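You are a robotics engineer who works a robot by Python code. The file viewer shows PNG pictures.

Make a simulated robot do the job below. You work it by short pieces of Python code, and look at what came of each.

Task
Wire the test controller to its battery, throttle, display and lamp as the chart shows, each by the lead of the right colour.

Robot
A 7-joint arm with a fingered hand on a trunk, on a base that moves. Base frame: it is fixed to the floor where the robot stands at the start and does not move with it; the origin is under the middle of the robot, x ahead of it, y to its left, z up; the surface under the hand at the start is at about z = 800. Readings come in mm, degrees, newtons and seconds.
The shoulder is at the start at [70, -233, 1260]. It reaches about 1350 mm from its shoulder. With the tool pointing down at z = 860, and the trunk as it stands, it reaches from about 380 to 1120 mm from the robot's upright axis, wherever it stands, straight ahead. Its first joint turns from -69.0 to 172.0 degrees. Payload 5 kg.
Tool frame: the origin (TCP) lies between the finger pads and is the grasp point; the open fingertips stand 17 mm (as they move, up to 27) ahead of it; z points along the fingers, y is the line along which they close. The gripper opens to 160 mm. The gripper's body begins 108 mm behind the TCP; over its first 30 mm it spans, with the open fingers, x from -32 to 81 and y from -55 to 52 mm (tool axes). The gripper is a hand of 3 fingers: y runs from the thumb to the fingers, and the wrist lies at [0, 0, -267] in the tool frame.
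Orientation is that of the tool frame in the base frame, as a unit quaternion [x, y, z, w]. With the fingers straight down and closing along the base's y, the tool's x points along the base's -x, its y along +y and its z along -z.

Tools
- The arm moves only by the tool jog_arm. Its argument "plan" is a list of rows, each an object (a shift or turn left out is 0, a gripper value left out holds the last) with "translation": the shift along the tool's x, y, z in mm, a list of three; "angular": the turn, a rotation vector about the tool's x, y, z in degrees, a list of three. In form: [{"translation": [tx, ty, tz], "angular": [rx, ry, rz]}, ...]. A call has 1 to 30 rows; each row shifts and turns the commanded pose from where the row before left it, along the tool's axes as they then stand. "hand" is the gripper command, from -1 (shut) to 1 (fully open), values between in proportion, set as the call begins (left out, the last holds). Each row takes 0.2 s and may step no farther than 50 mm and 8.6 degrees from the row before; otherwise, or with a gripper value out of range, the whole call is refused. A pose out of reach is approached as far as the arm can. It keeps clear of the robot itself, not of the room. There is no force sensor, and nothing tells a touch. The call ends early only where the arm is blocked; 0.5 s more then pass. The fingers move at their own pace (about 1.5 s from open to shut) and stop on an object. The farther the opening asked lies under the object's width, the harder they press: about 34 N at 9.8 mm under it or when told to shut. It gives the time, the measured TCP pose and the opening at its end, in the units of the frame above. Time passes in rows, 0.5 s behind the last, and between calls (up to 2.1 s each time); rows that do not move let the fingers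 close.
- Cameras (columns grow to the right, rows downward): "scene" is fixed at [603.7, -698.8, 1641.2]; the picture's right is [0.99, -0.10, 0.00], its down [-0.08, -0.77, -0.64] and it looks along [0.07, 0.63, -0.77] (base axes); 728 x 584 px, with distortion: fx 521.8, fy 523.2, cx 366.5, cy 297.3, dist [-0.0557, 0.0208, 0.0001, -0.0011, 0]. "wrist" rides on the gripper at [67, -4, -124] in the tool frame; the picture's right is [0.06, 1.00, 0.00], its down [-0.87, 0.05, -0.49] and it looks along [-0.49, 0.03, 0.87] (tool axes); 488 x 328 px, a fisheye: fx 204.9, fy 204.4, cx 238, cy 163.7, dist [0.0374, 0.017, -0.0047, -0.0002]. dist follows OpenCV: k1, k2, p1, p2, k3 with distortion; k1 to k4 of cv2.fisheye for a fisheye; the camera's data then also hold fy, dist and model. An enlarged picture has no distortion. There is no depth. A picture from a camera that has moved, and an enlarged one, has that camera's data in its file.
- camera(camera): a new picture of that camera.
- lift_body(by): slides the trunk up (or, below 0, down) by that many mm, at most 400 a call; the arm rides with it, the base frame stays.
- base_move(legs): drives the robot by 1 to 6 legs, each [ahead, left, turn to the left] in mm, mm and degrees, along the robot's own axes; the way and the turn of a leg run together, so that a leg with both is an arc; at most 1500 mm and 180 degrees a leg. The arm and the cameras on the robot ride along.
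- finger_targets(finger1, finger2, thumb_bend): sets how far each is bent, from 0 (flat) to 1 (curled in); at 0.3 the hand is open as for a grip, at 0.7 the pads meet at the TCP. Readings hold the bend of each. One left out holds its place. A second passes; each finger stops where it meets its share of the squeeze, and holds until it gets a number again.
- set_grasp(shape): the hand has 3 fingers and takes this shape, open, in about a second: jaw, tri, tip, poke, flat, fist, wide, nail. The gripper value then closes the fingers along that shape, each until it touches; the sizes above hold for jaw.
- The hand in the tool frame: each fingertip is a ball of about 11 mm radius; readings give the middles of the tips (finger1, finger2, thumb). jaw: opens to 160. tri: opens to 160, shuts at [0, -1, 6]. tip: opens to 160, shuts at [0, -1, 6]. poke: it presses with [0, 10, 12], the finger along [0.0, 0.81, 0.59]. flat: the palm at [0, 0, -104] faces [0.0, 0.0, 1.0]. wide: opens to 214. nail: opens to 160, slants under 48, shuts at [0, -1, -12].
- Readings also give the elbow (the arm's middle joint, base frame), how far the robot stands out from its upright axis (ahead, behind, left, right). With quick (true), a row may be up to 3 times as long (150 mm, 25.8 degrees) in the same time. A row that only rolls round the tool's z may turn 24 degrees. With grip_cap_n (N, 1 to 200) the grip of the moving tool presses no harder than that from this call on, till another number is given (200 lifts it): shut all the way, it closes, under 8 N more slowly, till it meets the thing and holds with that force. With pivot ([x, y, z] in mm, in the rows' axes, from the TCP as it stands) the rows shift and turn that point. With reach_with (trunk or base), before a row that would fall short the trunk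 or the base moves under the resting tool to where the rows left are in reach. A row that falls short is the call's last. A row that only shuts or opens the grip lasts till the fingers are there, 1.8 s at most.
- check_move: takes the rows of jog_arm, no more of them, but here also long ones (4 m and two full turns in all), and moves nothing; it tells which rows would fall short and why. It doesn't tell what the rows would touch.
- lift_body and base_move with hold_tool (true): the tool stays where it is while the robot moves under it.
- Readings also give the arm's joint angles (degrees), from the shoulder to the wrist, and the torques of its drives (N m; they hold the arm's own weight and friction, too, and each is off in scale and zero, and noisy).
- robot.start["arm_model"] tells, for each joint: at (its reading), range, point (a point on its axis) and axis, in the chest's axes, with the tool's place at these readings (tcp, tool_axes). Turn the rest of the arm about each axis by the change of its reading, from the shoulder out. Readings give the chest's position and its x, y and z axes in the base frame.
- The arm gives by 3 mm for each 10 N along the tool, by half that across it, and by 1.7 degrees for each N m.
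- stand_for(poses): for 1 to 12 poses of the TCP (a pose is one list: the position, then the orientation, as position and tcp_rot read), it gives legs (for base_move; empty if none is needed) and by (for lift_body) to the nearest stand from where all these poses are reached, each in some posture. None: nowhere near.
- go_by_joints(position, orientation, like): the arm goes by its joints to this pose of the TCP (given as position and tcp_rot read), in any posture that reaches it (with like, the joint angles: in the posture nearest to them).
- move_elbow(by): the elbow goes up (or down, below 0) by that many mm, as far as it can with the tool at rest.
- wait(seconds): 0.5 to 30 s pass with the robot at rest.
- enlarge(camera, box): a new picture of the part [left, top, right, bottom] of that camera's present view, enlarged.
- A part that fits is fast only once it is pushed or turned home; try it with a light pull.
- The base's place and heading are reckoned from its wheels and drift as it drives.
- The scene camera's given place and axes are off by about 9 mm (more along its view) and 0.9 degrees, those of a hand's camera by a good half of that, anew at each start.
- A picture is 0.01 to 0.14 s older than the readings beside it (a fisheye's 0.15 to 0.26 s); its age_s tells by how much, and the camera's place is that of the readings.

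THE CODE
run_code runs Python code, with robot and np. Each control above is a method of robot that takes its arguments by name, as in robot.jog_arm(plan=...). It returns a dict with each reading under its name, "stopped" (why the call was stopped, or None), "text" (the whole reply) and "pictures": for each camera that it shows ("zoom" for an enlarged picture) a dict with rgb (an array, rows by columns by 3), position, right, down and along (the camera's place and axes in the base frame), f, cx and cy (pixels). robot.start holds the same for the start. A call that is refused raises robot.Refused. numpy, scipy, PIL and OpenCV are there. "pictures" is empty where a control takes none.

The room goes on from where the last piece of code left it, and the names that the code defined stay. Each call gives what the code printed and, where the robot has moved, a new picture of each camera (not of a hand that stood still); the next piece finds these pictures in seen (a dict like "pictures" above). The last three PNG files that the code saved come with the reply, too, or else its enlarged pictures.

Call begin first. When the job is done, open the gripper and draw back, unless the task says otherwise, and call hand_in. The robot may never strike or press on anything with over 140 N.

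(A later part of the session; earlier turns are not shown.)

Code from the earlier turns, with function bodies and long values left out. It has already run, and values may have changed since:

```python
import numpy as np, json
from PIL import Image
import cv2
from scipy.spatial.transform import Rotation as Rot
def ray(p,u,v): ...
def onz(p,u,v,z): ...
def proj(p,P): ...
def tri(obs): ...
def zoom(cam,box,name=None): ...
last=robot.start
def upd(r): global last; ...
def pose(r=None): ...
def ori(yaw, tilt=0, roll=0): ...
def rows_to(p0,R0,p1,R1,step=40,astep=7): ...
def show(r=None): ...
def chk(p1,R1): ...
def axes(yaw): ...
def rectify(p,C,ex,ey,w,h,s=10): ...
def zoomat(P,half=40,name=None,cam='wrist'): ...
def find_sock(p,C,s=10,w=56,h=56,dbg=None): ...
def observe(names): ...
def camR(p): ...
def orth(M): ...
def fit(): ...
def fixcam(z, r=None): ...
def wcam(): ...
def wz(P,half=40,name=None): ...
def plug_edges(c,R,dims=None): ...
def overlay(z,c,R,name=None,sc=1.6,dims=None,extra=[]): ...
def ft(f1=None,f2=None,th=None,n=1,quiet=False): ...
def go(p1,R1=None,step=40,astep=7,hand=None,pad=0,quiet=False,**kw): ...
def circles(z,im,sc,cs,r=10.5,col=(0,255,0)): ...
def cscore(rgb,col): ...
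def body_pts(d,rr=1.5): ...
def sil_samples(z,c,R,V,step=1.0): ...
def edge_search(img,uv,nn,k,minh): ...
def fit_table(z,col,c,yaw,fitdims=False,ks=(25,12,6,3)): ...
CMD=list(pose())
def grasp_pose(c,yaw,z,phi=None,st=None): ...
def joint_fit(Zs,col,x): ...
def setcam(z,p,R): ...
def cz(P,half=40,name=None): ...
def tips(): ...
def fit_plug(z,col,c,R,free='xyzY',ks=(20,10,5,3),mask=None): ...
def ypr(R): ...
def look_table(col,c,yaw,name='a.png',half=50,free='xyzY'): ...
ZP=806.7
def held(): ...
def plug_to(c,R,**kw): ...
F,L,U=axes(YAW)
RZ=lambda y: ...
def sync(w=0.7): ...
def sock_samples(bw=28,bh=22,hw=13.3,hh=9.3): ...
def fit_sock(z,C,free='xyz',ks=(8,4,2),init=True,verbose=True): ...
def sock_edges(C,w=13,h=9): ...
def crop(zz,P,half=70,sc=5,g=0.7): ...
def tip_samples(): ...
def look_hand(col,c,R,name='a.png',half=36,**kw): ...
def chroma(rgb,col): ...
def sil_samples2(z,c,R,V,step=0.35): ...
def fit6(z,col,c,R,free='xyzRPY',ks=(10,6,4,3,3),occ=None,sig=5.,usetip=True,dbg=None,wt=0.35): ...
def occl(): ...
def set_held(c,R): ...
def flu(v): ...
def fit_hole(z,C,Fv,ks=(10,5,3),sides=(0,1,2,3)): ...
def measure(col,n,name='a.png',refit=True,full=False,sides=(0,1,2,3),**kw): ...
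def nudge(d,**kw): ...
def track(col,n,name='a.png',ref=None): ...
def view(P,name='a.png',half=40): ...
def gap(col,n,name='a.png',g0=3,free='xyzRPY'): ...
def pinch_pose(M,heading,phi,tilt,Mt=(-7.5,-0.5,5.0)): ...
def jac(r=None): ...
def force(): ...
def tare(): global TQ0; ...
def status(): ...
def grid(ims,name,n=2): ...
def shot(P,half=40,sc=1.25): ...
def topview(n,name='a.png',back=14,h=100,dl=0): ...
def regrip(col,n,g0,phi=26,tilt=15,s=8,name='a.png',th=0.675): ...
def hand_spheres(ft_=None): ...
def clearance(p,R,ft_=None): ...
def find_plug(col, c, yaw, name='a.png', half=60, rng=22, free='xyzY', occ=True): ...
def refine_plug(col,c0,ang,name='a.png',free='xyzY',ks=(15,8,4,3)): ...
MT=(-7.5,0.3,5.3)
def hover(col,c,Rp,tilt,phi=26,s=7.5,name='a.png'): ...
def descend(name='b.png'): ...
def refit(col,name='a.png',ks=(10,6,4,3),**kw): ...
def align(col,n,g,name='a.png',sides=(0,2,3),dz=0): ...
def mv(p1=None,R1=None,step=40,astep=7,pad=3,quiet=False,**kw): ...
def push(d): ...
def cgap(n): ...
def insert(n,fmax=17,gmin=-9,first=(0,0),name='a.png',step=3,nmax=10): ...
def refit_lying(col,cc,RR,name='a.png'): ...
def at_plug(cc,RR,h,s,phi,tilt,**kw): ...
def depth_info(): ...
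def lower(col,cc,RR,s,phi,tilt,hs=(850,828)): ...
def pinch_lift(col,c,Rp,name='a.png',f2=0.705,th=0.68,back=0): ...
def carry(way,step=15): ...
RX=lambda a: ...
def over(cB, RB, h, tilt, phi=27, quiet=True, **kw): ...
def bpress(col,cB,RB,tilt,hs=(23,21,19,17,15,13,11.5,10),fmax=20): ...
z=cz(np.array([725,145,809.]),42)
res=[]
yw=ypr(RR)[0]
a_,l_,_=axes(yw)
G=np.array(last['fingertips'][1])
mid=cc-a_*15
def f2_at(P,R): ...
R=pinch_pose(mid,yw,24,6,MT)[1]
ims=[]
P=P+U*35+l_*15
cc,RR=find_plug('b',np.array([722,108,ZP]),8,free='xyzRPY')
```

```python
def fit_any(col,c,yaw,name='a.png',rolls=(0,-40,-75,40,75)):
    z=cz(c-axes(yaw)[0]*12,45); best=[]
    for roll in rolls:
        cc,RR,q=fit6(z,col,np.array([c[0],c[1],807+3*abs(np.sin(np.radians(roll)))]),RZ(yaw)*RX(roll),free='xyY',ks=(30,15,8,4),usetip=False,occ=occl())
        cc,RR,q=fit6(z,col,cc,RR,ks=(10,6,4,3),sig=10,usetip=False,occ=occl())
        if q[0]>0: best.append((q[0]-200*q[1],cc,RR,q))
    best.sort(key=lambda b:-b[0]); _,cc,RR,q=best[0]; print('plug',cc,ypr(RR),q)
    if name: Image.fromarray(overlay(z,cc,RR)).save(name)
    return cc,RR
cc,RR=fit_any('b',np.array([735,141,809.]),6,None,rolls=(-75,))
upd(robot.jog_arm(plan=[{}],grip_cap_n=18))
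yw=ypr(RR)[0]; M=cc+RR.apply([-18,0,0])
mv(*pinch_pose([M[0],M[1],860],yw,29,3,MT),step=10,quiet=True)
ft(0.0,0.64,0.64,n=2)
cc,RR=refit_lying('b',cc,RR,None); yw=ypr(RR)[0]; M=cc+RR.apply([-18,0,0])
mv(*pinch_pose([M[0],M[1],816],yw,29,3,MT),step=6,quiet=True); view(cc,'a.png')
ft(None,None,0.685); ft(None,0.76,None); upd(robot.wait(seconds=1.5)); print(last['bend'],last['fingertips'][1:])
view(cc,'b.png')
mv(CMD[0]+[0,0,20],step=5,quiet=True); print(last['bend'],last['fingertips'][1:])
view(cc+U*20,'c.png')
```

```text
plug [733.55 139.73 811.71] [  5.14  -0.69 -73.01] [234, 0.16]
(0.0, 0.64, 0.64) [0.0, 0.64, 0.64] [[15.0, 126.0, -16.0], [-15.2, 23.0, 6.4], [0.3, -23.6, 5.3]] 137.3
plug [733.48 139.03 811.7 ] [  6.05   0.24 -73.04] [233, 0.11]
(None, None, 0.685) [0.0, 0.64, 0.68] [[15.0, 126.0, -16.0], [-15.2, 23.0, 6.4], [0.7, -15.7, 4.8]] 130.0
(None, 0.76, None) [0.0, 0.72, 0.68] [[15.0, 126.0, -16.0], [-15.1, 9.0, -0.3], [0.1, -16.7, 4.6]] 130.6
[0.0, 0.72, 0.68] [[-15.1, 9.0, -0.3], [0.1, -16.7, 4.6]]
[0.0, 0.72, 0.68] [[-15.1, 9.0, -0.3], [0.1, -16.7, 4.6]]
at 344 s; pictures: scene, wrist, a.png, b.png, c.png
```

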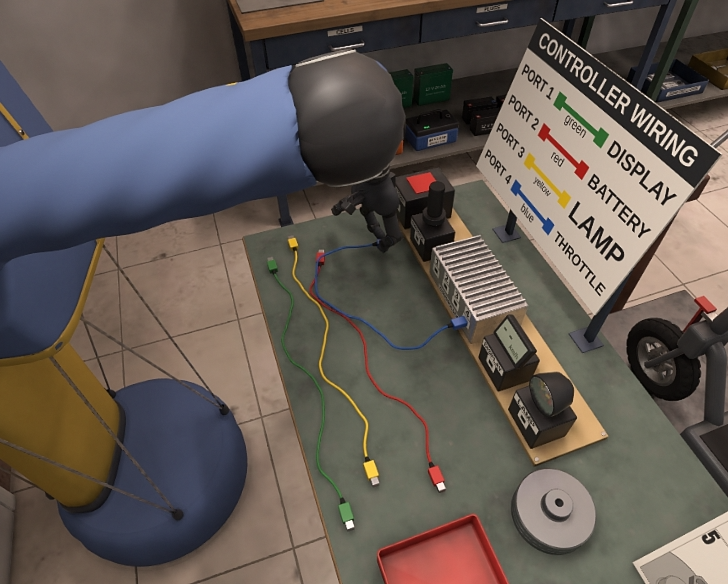

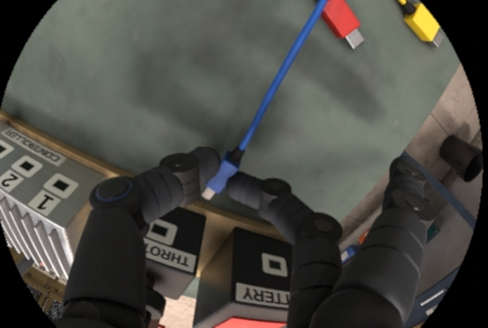

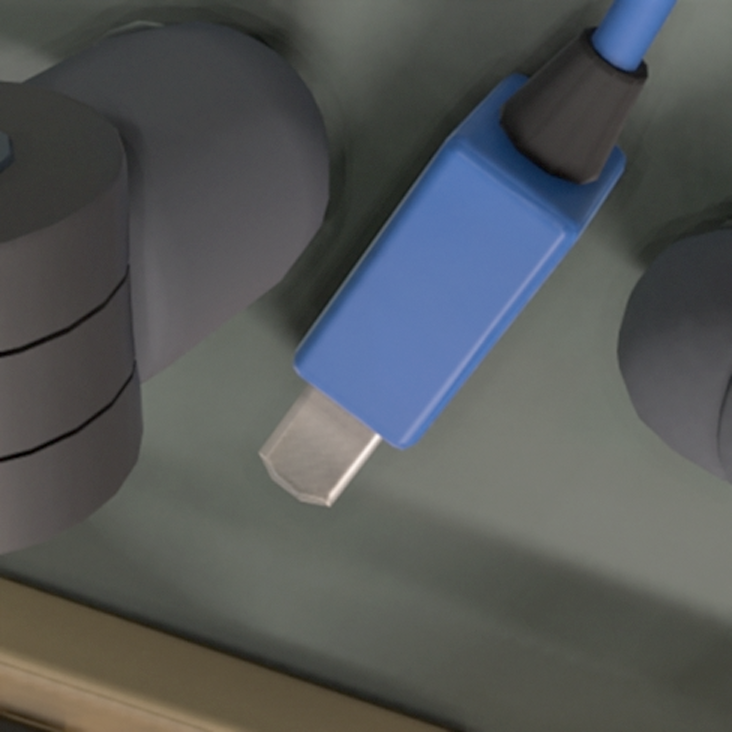

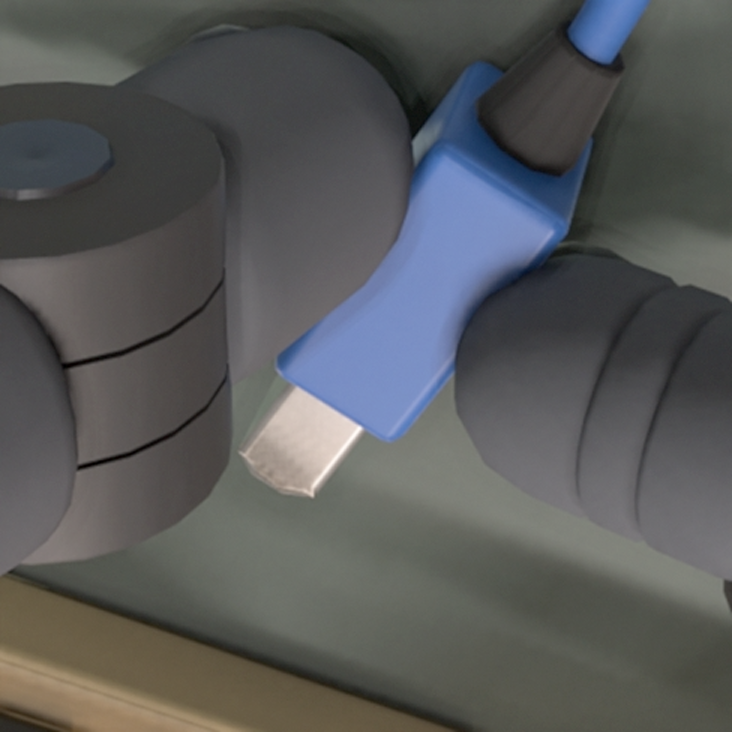

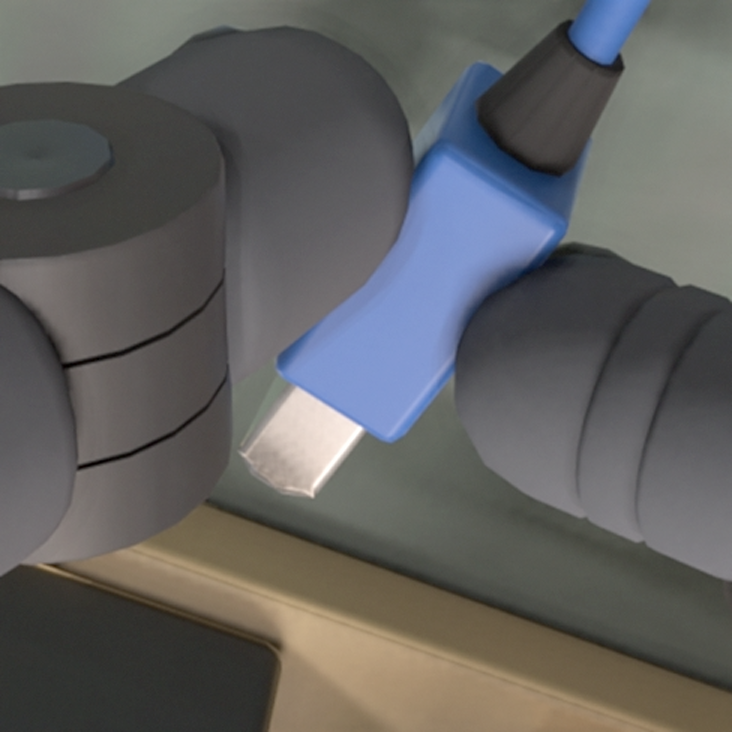

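```python
mv(*pinch_pose([715,160,930],25,29,3,MT),step=12,astep=4,quiet=True)
mv(*pinch_pose([715,215,960],70,29,3,MT),step=12,astep=4,quiet=True)
zoom('scene',[270,150,470,370],'a.png')
mv(*pinch_pose([690,195,870],75,29,3,MT),step=12,astep=4,quiet=True); print(last['fingertips'][1:],clearance(*CMD))
```

```text
[[-15.1, 9.0, -0.3], [0.1, -16.7, 4.6]] (26.3, 3, 4)
at 352 s; pictures: scene, wrist, a.png
```

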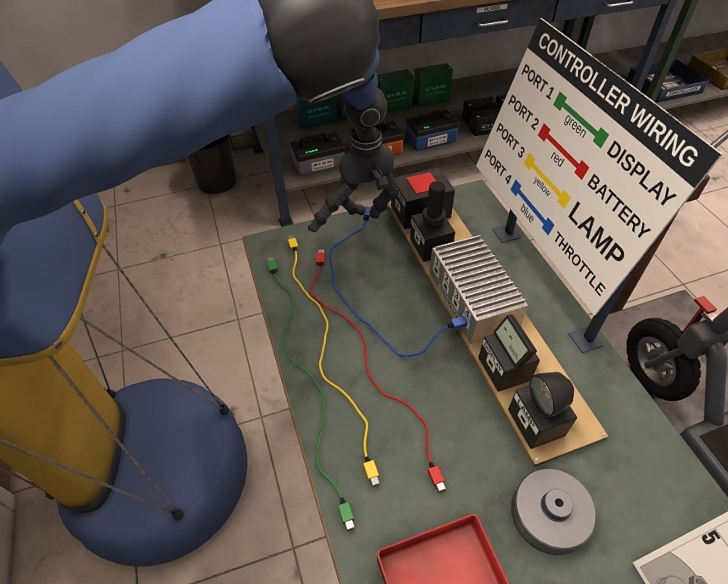

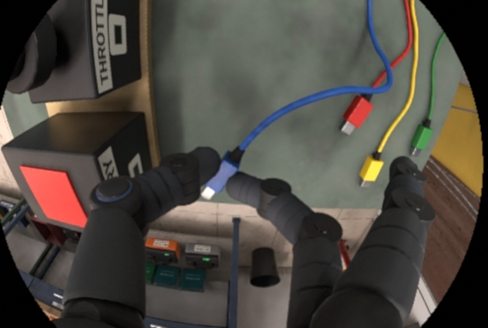

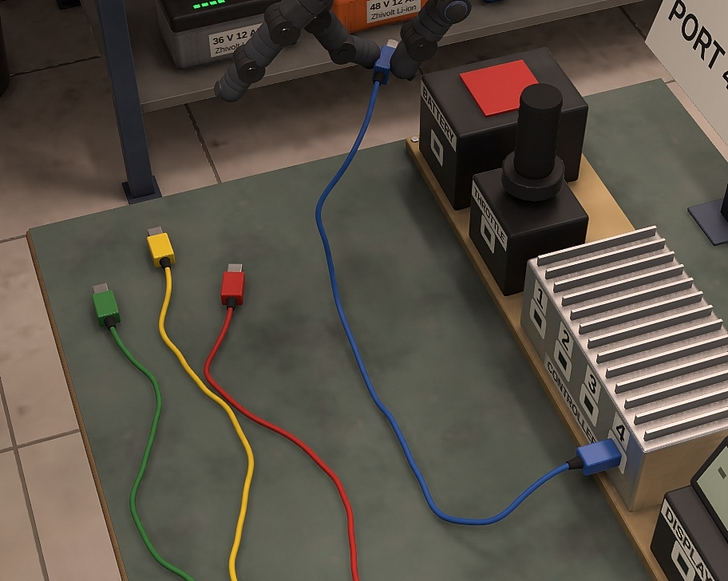

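```python
def pp(M,yaw,phi,tilt,roll,Mt=MT):
    R=RZ(yaw)*RX(roll)*Rot.from_euler('y',-tilt,degrees=True)*ori(phi,0); return np.array(M,float)-R.apply(Mt),R
Mt_=(-7.5,-3.8,2.2)
p,R=pp([650,205,840],88,29,3,27,Mt_); print(clearance(p,R),[(p+R.apply(c))[2].round(0)-r for c,r in hand_spheres()][:6])
mv(p,R,step=10,astep=4,quiet=True); tare()
for h in (826,822,820,818):
    mv(*pp([650,205,h],88,29,3,27,Mt_),step=5,quiet=True); fo=force(); print(h,fo.round(1),last['fingertips'][1:])
    if fo[2]<-2.5: break
mv(CMD[0]+[0,0,1.5],quiet=True)
view(np.array([650,215,812.]),'b.png')
ft(None,0.6,None,n=2)
mv(CMD[0]+[8,0,2],step=3,quiet=True)
mv(CMD[0]+[0,0,40],step=6,quiet=True)
mv(*pinch_pose([650,200,868],88,24,6,MT),astep=4,quiet=True); ft(None,0.61,0.61,n=2)
z=view(np.array([650,215,807.]),'a.png',60)
```

```text
(28.7, 3, 4) [np.float64(819.0), np.float64(828.0), np.float64(839.0), np.float64(847.0), np.float64(850.0), np.float64(879.0)]
826 [-0.5 -0.4 -0.4] [[-15.1, 9.0, -0.3], [0.1, -16.7, 4.6]]
822 [-0.7  2.5 -8. ] [[-15.2, 9.9, 0.2], [0.0, -15.6, 5.1]]
(None, 0.6, None) [0.0, 0.6, 0.68] [[15.0, 126.0, -16.0], [-15.3, 30.8, 6.5], [0.1, -16.6, 5.2]] 128.9
(None, 0.61, 0.61) [0.0, 0.61, 0.61] [[15.4, 125.5, -17.6], [-14.7, 28.7, 6.4], [0.2, -30.1, 4.9]] 143.3
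at 368 s; pictures: scene, wrist, b.png, a.png
```

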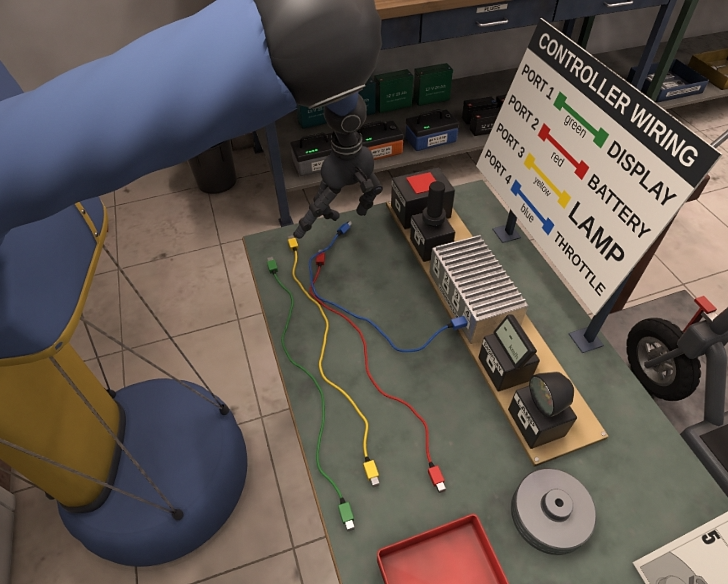

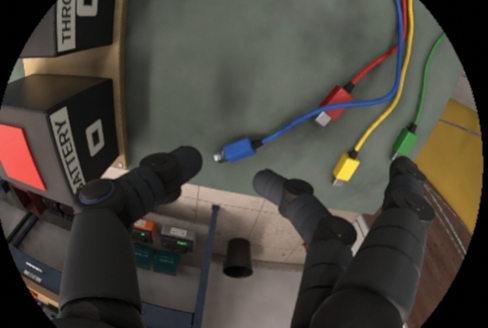

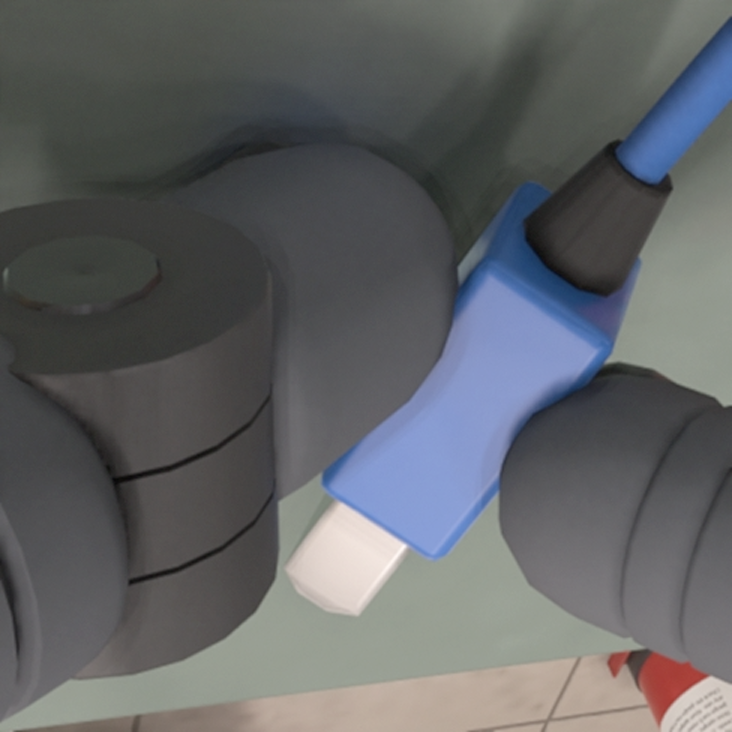

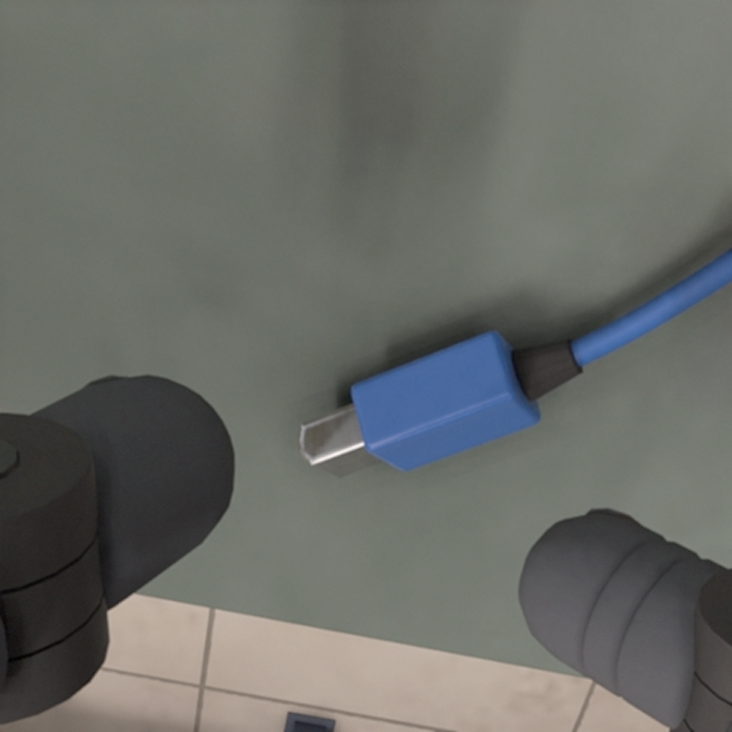

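```python
sync(0.5)
g=onz(z,365/1.5,425/1.5,817); g2=onz(z,515/1.5,372/1.5,817); yw=np.degrees(np.arctan2(*(g-g2)[[1,0]])); print(g,yw)
cc,RR=fit_any('b',g,yw,None,rolls=(-30,-45,-60))
yw=ypr(RR)[0]
mv(*pinch_pose(cc+RR.apply([-18,0,0])+U*40,yw,26,10,MT),step=10,astep=5,quiet=True)
cc,RR=refit_lying('b',cc,RR,'a.png'); print(clearance(*pinch_pose(cc+RR.apply([-18,0,0]),yw,26,10,MT)))
ft(None,0.675,0.675,n=2)
```

```text
[649.88 218.92 817.  ] 49.261503574839914
plug [646.66 221.43 812.45] [ 50.39  -0.26 -41.17] [232, 0.11]
plug [647.01 221.98 812.66] [ 50.1   -0.7  -41.07] [241, 0.16]
(65.3, 4, 4)
(None, 0.675, 0.675) [0.0, 0.67, 0.67] [[15.4, 125.5, -17.6], [-14.9, 16.7, 5.4], [-0.4, -18.1, 4.6]] 131.3
at 372 s; pictures: scene, wrist, a.png
```

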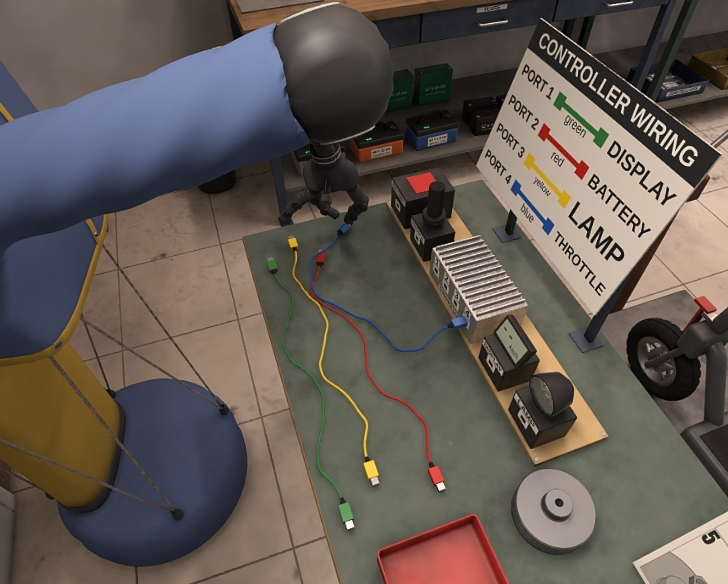

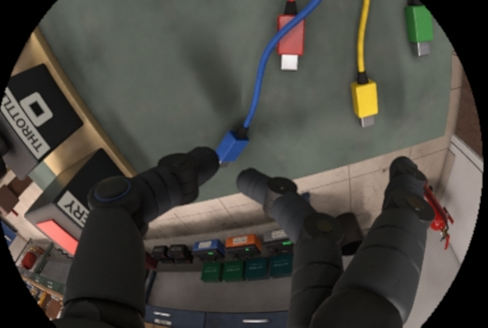

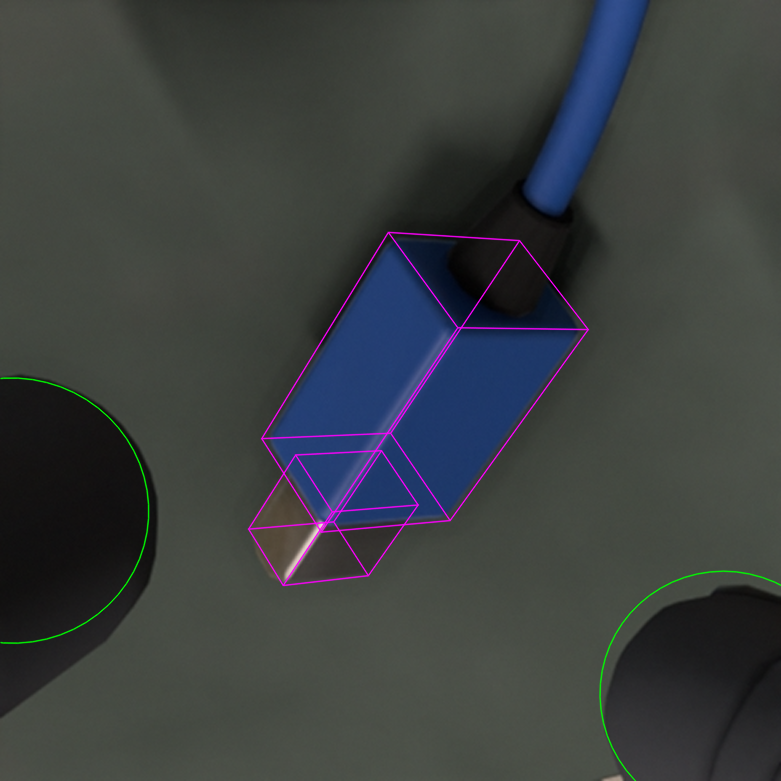

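```python
ft(None,0.687,0.687,n=2)
t=np.array(last['fingertips']); Mt_=np.array([-7.5,(t[1,1]+t[2,1])/2,5.2])
yw=ypr(RR)[0]; a_,l_,_=axes(yw); M=cc-a_*17.5-l_*7.5
mv(*pinch_pose([M[0],M[1],835],yw,26,10,Mt_),step=6,quiet=True); tare(); ims=[]
for h in (829,826,823.5,821.5,820,818.5):
    mv(*pinch_pose([M[0],M[1],h],yw,26,10,Mt_),step=2,quiet=True); fo=force(); print(h,fo.round(1),last['fingertips'][1:]); ims.append(shot(np.array([M[0],M[1],810])+a_*8,40,0.8))
    if fo[2]<-4: break
grid(ims,'a.png',3)
```

```text
(None, 0.687, 0.687) [0.0, 0.68, 0.68] [[15.4, 125.5, -17.6], [-15.5, 15.3, 6.3], [0.0, -16.1, 5.2]] 129.3
829 [-0.3  0.   1.7] [[-15.5, 15.3, 6.3], [0.0, -16.1, 5.2]]
826 [ 0.3 -0.  -1.8] [[-15.3, 15.4, 6.9], [0.0, -16.1, 5.2]]
823.5 [-0.2  0.   1.5] [[-15.2, 20.3, 8.5], [0.0, -16.1, 5.2]]
821.5 [ 0.3 -1.1 -2.4] [[-15.1, 16.8, 8.2], [0.0, -16.1, 5.2]]
820 [ 1.1  0.3 -2. ] [[-15.1, 13.5, 5.8], [0.0, -16.1, 5.2]]
818.5 [-0.7 -0.3  1.1] [[-14.9, 14.1, 4.6], [-0.1, -17.8, 5.7]]
at 385 s; pictures: scene, wrist, a.png
```

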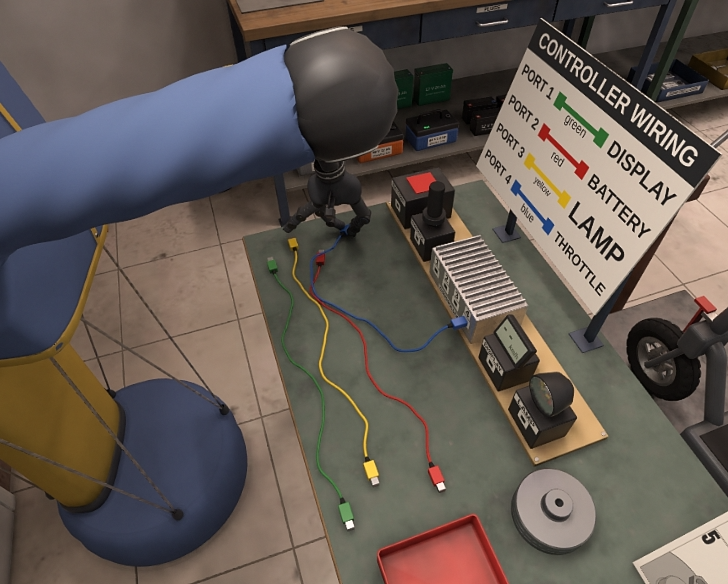

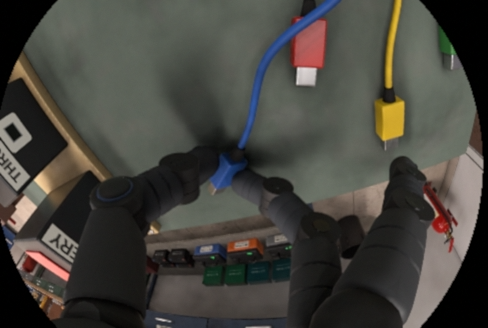

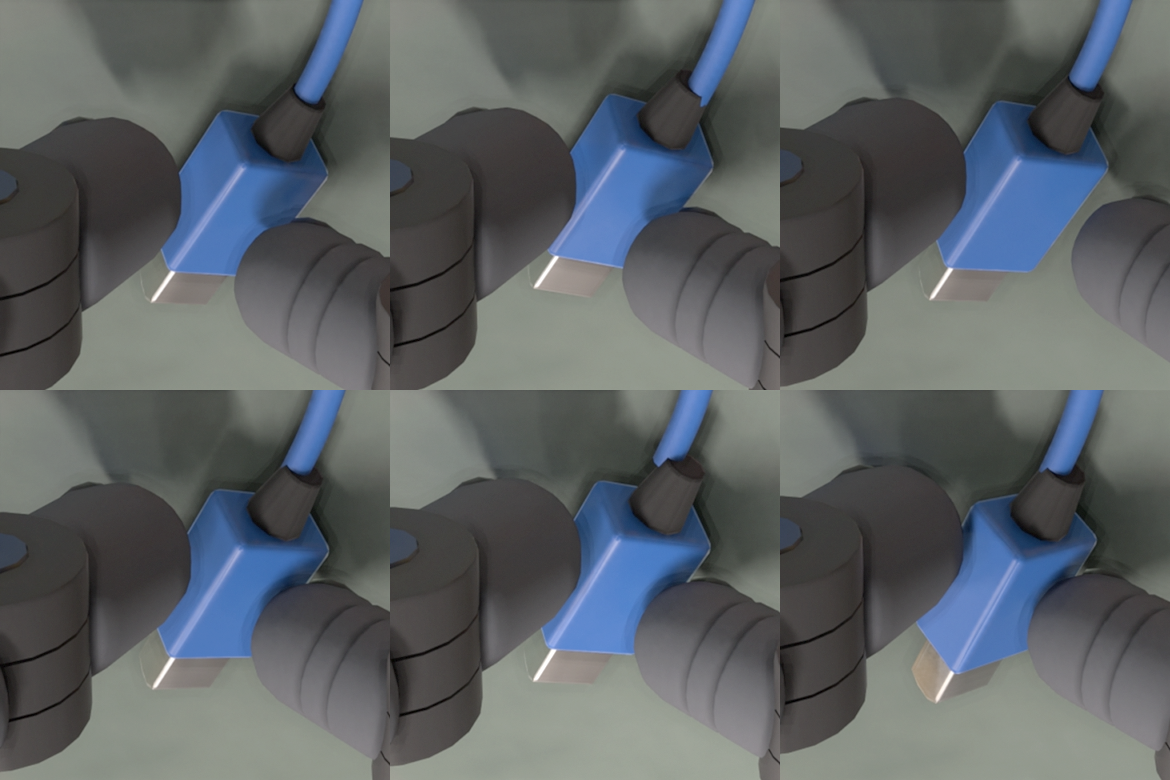

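```python
ft(None,0.62,0.62,n=2)
mv(CMD[0]+[0,0,30],step=6,quiet=True,grip_cap_n=200)
cc,RR=fit_any('b',cc,ypr(RR)[0],'a.png',rolls=(-30,-45,-70))
ft(None,0.71,0.71,n=2); ft(None,0.68,0.68,n=2)
```

```text
(None, 0.62, 0.62) [0.0, 0.62, 0.62] [[15.4, 125.5, -17.6], [-15.1, 27.1, 6.1], [-0.4, -28.0, 5.5]] 141.1
plug [655.42 222.01 798.42] [  50.57    8.37 -117.66] [102, 0.07]
(None, 0.71, 0.71) [0.0, 0.71, 0.71] [[15.4, 125.5, -17.6], [-14.8, 8.7, 5.6], [-0.7, -10.2, 3.8]] 123.5
(None, 0.68, 0.68) [0.0, 0.68, 0.68] [[15.4, 125.5, -17.6], [-15.1, 14.3, 6.4], [-1.2, -16.4, 5.5]] 129.2
at 392 s; pictures: scene, wrist, a.png
```

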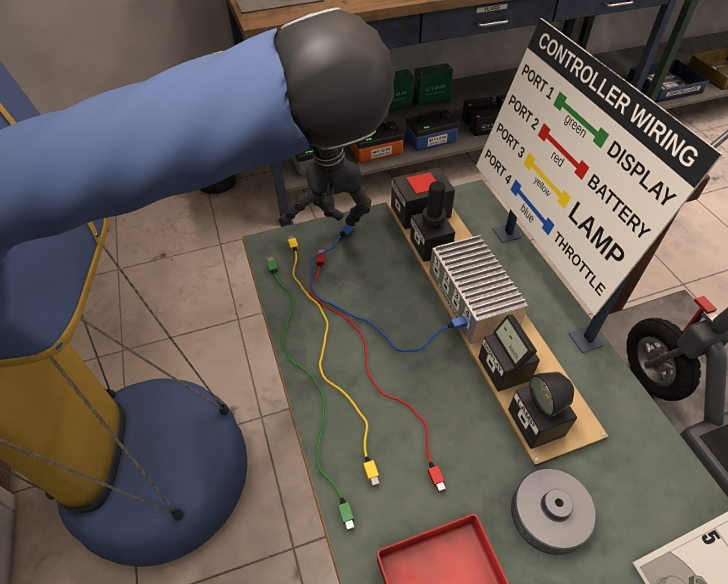

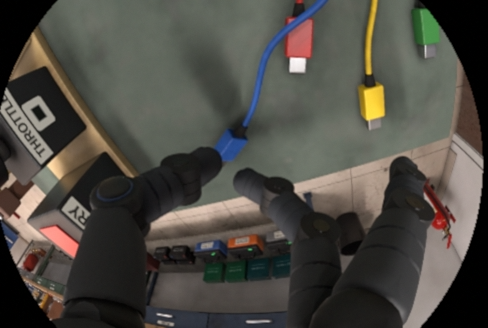

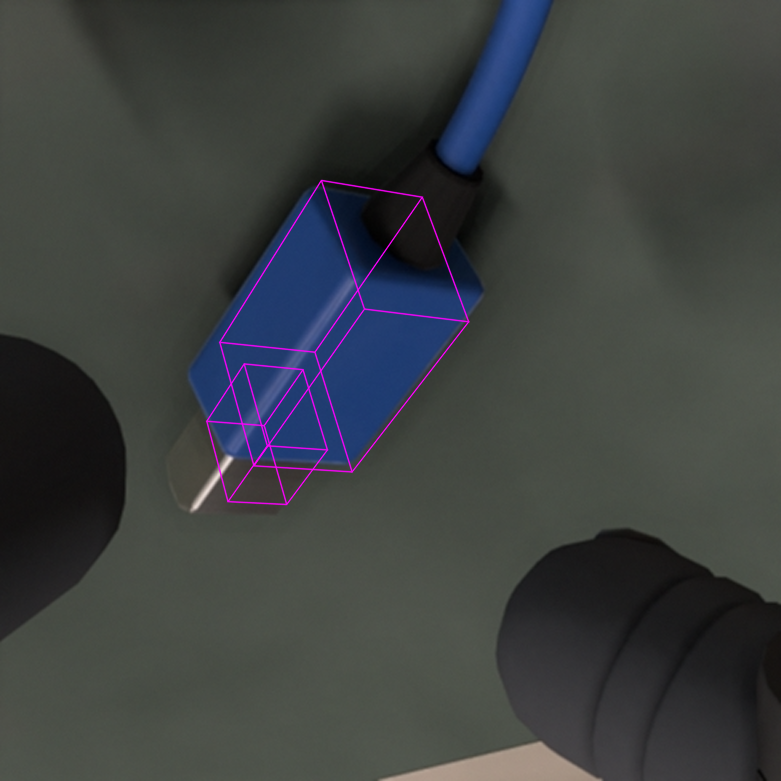

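```python
def blob(col,c,yaw,zc,half=55):
    z=cz(c,half); s=6; n=110
    im=rectify(z,np.array([c[0],c[1],zc]),np.array([1.,0,0]),np.array([0,-1.,0]),n,n,s)
    m=(cscore(im,col)>{'b':0.2,'r':0.35,'y':0.35,'g':0.22}[col]).astype(np.uint8)
    m=cv2.morphologyEx(m,cv2.MORPH_OPEN,cv2.getStructuringElement(cv2.MORPH_ELLIPSE,(9*s,9*s)))
    k,lab,st,cen=cv2.connectedComponentsWithStats(m); i=1+np.argmax(st[1:,4]); u,v=cen[i]
    return np.array([c[0]+(u-n*s/2)/s,c[1]-(v-n*s/2)/s,zc])+axes(yaw)[0]*14
mv(CMD[0]-axes(50)[1]*8,quiet=True)
c0=blob('b',np.array([643,208,811.]),50,812); print(c0)
cc,RR=fit_any('b',c0,50,'b.png',rolls=(-30,-45))
assert -55<ypr(RR)[2]<-15 and 808<cc[2]<816
t=np.array(last['fingertips']); Mt_=np.array([-7.5,(t[1,1]+t[2,1])/2,5.5])
yw=ypr(RR)[0]; a_,l_,_=axes(yw); M0=cc-a_*17
def mto(off,h,**kw):
    M=M0+l_*off; mv(*pinch_pose([M[0],M[1],h],yw,26,10,Mt_),quiet=True,**kw); fo=force(); print(off,h,fo.round(1),last['fingertips'][1:]); ims.append(shot(np.array([M0[0],M0[1],810])+a_*8-l_*6,40,0.8)); return fo
ims=[]; mto(-13,838,step=6); tare(); ims=[]
for off,h in ((-13,831),(-13,828),(-13,825.5),(-12,823.5),(-10,822),(-8.5,820.5)):
    if mto(off,h,step=2)[2]<-6: break
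grid(ims,'a.png',3)
```

```text
[654.89 217.99 812.  ]
plug [653.6  216.07 811.68] [ 47.78  -0.92 -34.95] [241, 0.16]
-13 838 [-0.3  0.1  1. ] [[-15.1, 14.3, 6.4], [-1.2, -16.4, 5.5]]
-13 831 [-0.  -0.3  0.2] [[-15.1, 14.3, 6.4], [-1.2, -16.4, 5.5]]
-13 828 [-0.2  0.2  0.1] [[-15.1, 14.3, 6.4], [-1.2, -16.4, 5.5]]
-13 825.5 [-1.1  0.3 -2.3] [[-15.0, 13.7, 7.5], [-1.2, -16.4, 5.5]]
-12 823.5 [-1.1  0.7 -4.6] [[-14.5, 16.3, 5.4], [-1.2, -16.4, 5.5]]
-10 822 [0.1 0.4 0.2] [[-14.8, 12.7, 8.1], [-1.2, -16.4, 5.5]]
-8.5 820.5 [ 0.8  0.4 -2.6] [[-15.2, 13.6, 6.7], [0.6, -15.5, 6.1]]
at 403 s; pictures: scene, wrist, b.png, a.png
```

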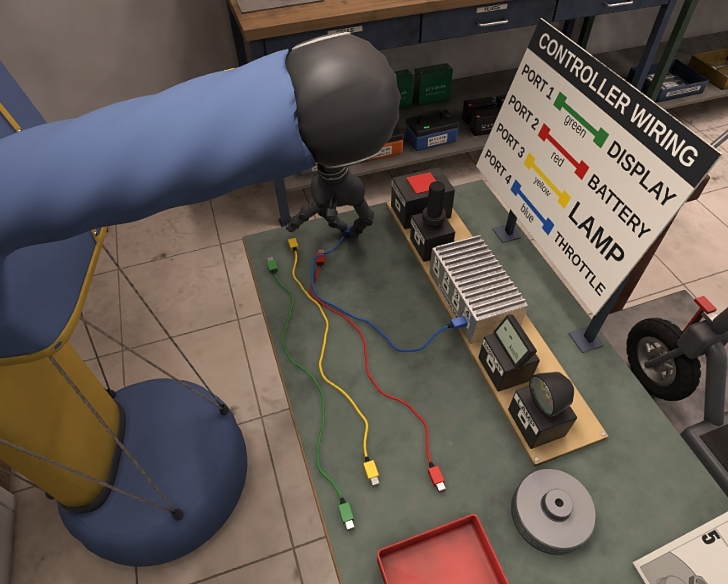

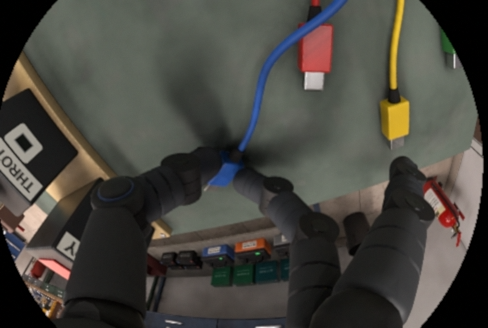

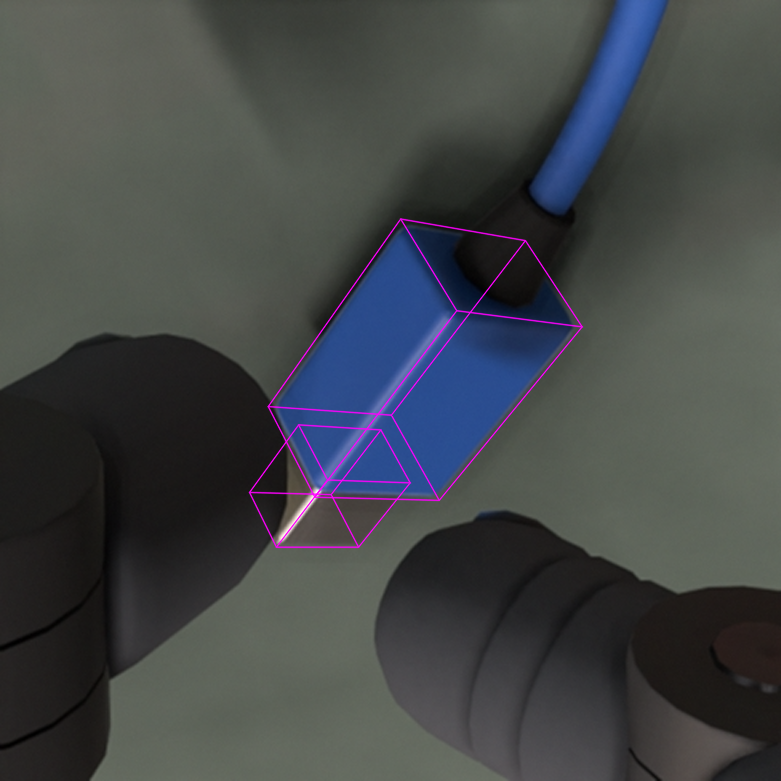

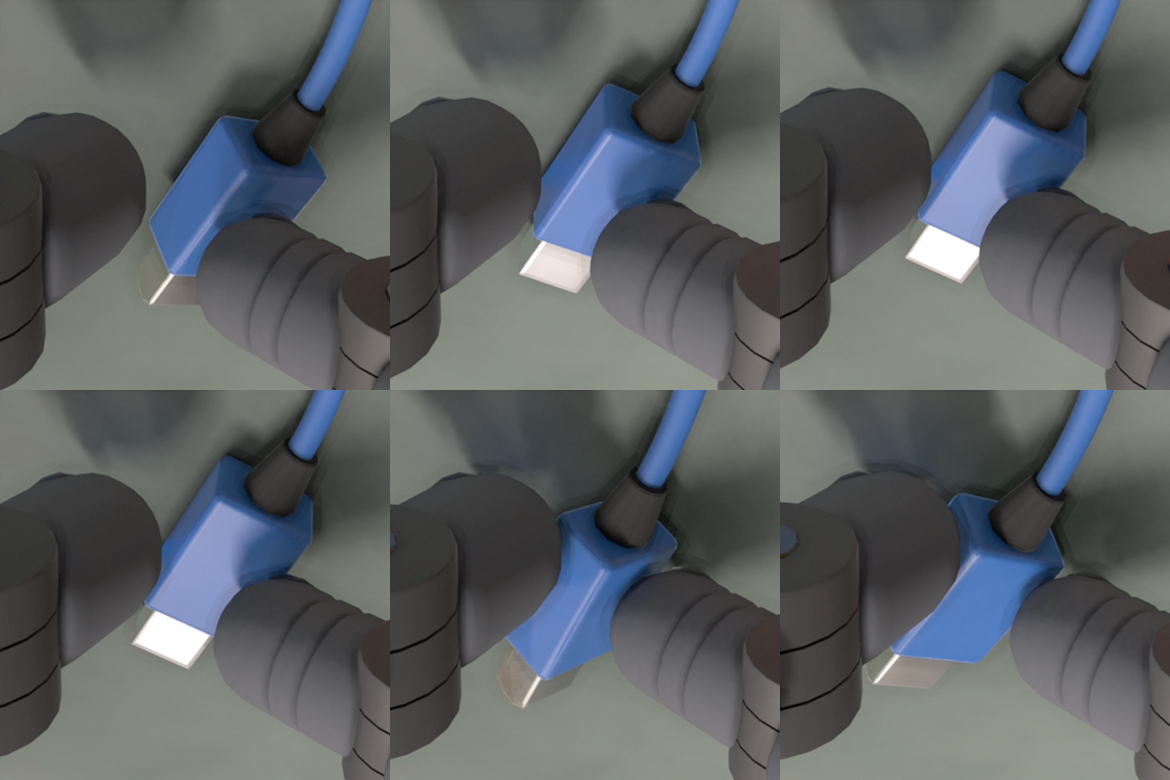

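```python
ims=[]
for off,h in ((-8.5,819),(-8.5,817.5),(-8.5,816)):
    if mto(off,h,step=2)[2]<-9: break
grid(ims,'a.png',3)
t=np.array(last['fingertips']); Mw=CMD[0]+CMD[1].apply((t[1]+t[2])/2)
cc,RR=fit_any('b',Mw+a_*17,yw,'b.png',rolls=(0,-15,-30)); set_held(cc,RR); depth_info()
```

```text
-8.5 819 [ 0.4 -0.4 -3.6] [[-14.5, 13.8, 7.8], [0.6, -15.5, 6.1]]
-8.5 817.5 [-0.4  3.1 -7. ] [[-14.0, 15.1, 6.3], [-0.5, -15.5, 7.3]]
-8.5 816 [ 2.3  1.  -5. ] [[-14.3, 13.0, 5.7], [0.1, -17.2, 4.3]]
plug [660.08 212.95 810.22] [ 45.4   -0.07 -33.37] [109, 0.14]
   finger2/thumb: s [8.4 9.8] lat [  7.9 -20.8] below top [-5.4 11.8] hand vs plug [-11.9  33.2  21.8]
at 409 s; pictures: scene, wrist, a.png, b.png
```

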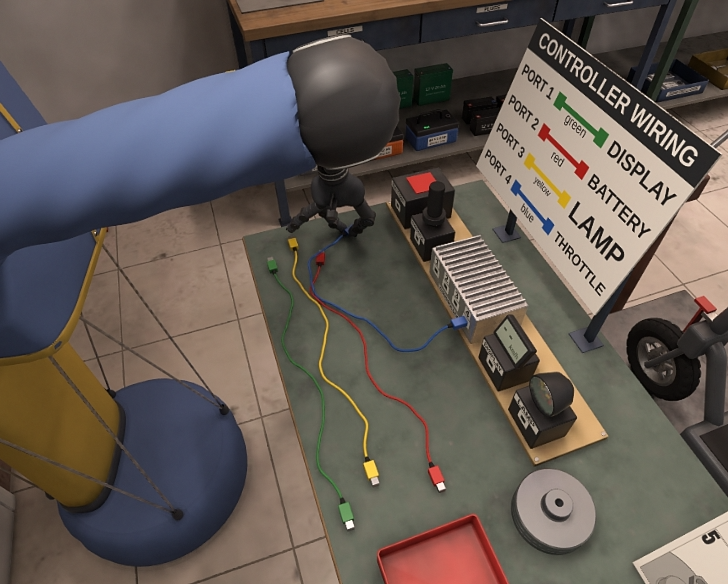

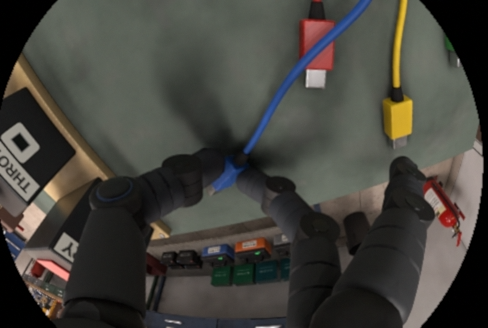

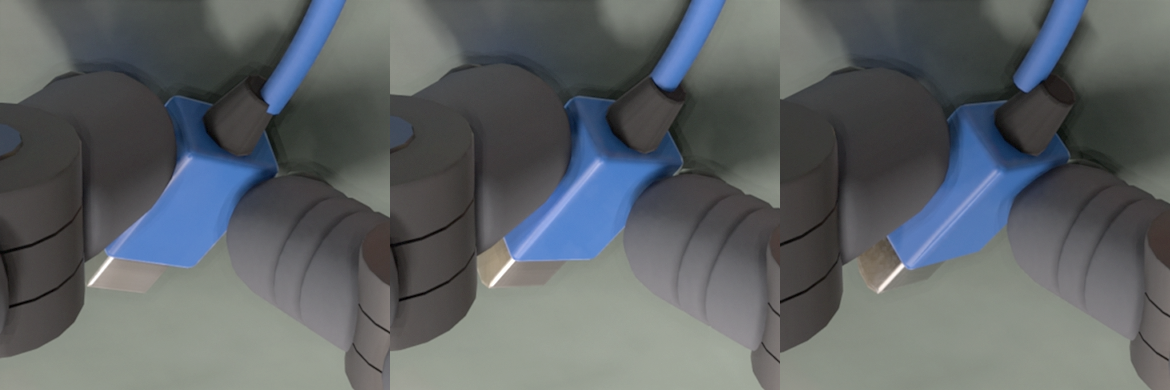

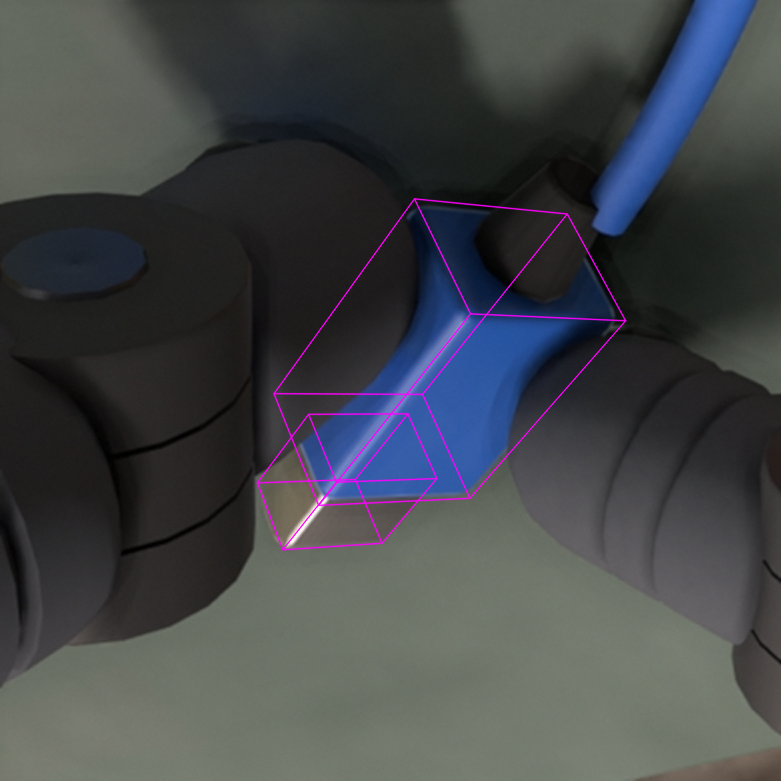

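```python
ft(None,0.62,0.62,n=2,quiet=True)
mv(CMD[0]+[0,0,32],step=6,quiet=True); upd(robot.wait(seconds=1))
c0=blob('b',np.array([648,204,811.]),48,812)
cc,RR=fit_any('b',c0,48,None,rolls=(-30,-45,-60))
assert -60<ypr(RR)[2]<-15 and 808<cc[2]<816
ft(None,0.70,0.70,n=2,quiet=True); ft(None,0.671,0.671,n=2)
t=np.array(last['fingertips']); print('D',np.linalg.norm(t[1]-t[2]))
yw,_,rl=ypr(RR); a_,l_,_=axes(yw); rl=np.radians(-rl)
Cf=cc-a_*18+l_*(9*np.cos(rl)-6.5*np.sin(rl)-9); zt=cc[2]-(9*np.sin(rl)+6.5*np.cos(rl)); print('table z in this frame',zt); Cf[2]=0
Rh=pinch_pose(Cf,yw,24,10,MT)[1]; TH=np.array([0,t[2,1],5.0]); ZT=801.3
def tho(u,h,pic=True,**kw):
    mv(Cf+l_*u+U*(ZT+h)-Rh.apply(TH),Rh,quiet=True,**kw); fo=force(); print(u,h,fo.round(1),last['fingertips'][1:])
    if pic: ims.append(shot(Cf+U*810+a_*8,40,0.8))
    return fo
ims=[]; tho(1,38,False,step=6); tare()
for u,h in ((1,31),(0,27),(-2,24.8),(-9,24.5),(-13,23.3),(-15.5,21.8)):
    if tho(u,h,step=2)[2]<-6: break
grid(ims,'a.png',3)
```

```text
plug [662.49 214.02 810.16] [ 47.56  -1.37 -20.07] [248, 0.17]
(None, 0.671, 0.671) [0.0, 0.67, 0.67] [[15.4, 125.5, -17.6], [-15.1, 16.9, 6.0], [0.0, -18.1, 5.2]] 131.6
D 38.12676225435357
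table z in this frame 800.9647823528909
1 38 [ 0.6  0.1 -0.5] [[-15.1, 16.9, 6.0], [0.0, -18.1, 5.2]]
1 31 [-0.1  0.2 -0.7] [[-15.1, 16.9, 6.0], [0.0, -18.1, 5.2]]
0 27 [-1.5 -0.5  1.7] [[-15.1, 16.9, 6.0], [0.0, -18.1, 5.2]]
-2 24.8 [-0.8 -0.4 -2.2] [[-15.1, 16.9, 6.0], [0.0, -18.1, 5.2]]
-9 24.5 [-0.2 -0.2  0.1] [[-15.1, 16.9, 6.0], [0.0, -18.1, 5.2]]
-13 23.3 [-0.7  0.1  0.8] [[-15.1, 16.9, 6.0], [0.0, -18.1, 5.2]]
-15.5 21.8 [-0.1  0.1 -0.5] [[-15.1, 16.9, 6.0], [0.0, -18.1, 5.2]]
at 427 s; pictures: scene, wrist, a.png
```

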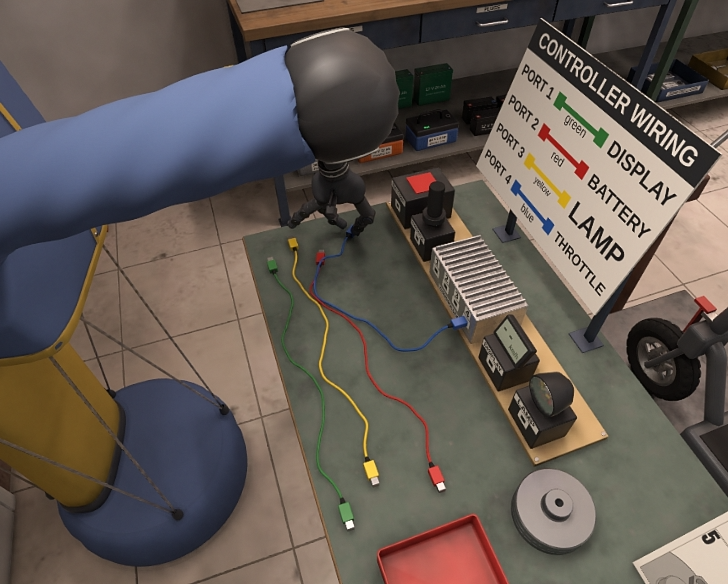

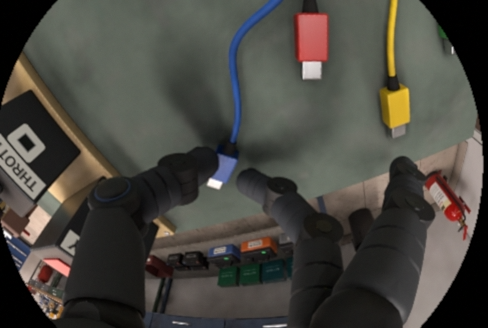

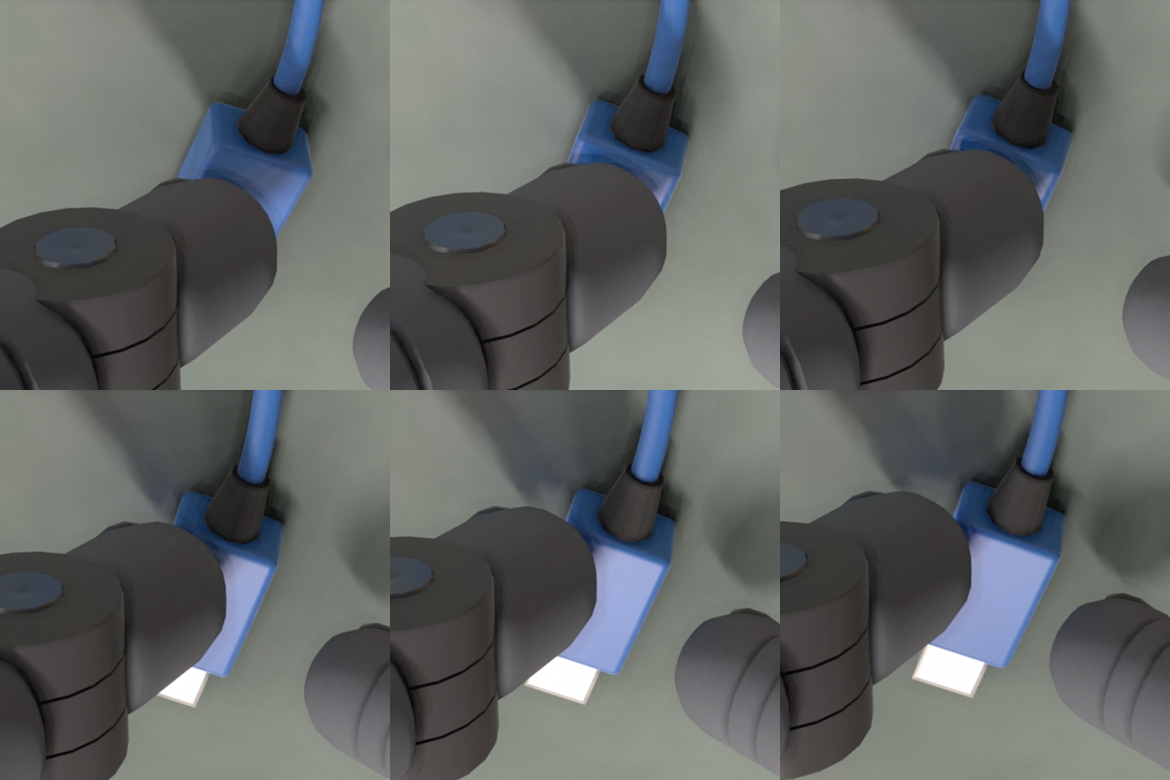

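```python
status()
print(CMD)
print(tips())
```

```text
   err FLU [-0.07  0.36  0.95] force FLU [-0.1  0.1 -0.5] tips [[-15.1, 16.9, 6.0], [0.0, -18.1, 5.2]]
[array([646.15, 193.57, 826.75]), Rotation.from_matrix(array([[-0.31, -0.94,  0.12],
                            [-0.94,  0.32,  0.13],
                            [-0.16, -0.07, -0.98]]))]
[[520.83 217.13 832.77]
 [635.53 213.93 822.04]
 [663.86 188.43 822.9 ]]
at 427 s; pictures: none, as the robot has not moved
```

```python
ims=[shot(Cf+U*810+a_*8,60,1.0)]
grid(ims,'a.png',1)
```

```text
at 427 s; pictures: a.png
```

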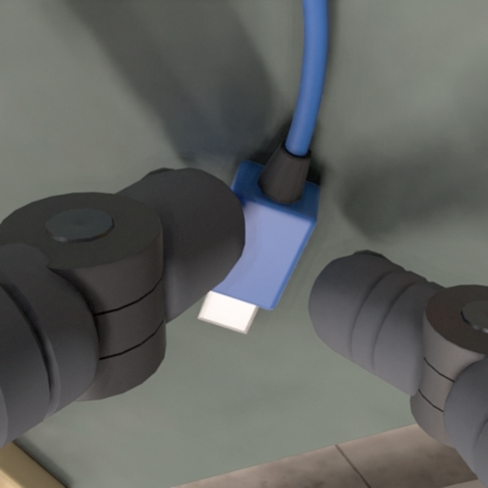

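```python
mv(CMD[0]+[0,0,14],step=4,quiet=True); upd(robot.wait(seconds=1))
cc,RR=fit_any('b',np.array([665,211,807.]),50,'a.png',rolls=(0,-20,-40))
print(last['bend'])
```

```text
plug [665.38 216.25 807.99] [54.03 -0.9  -0.17] [183, 0.17]
[0.0, 0.67, 0.67]
at 430 s; pictures: scene, wrist, a.png
```

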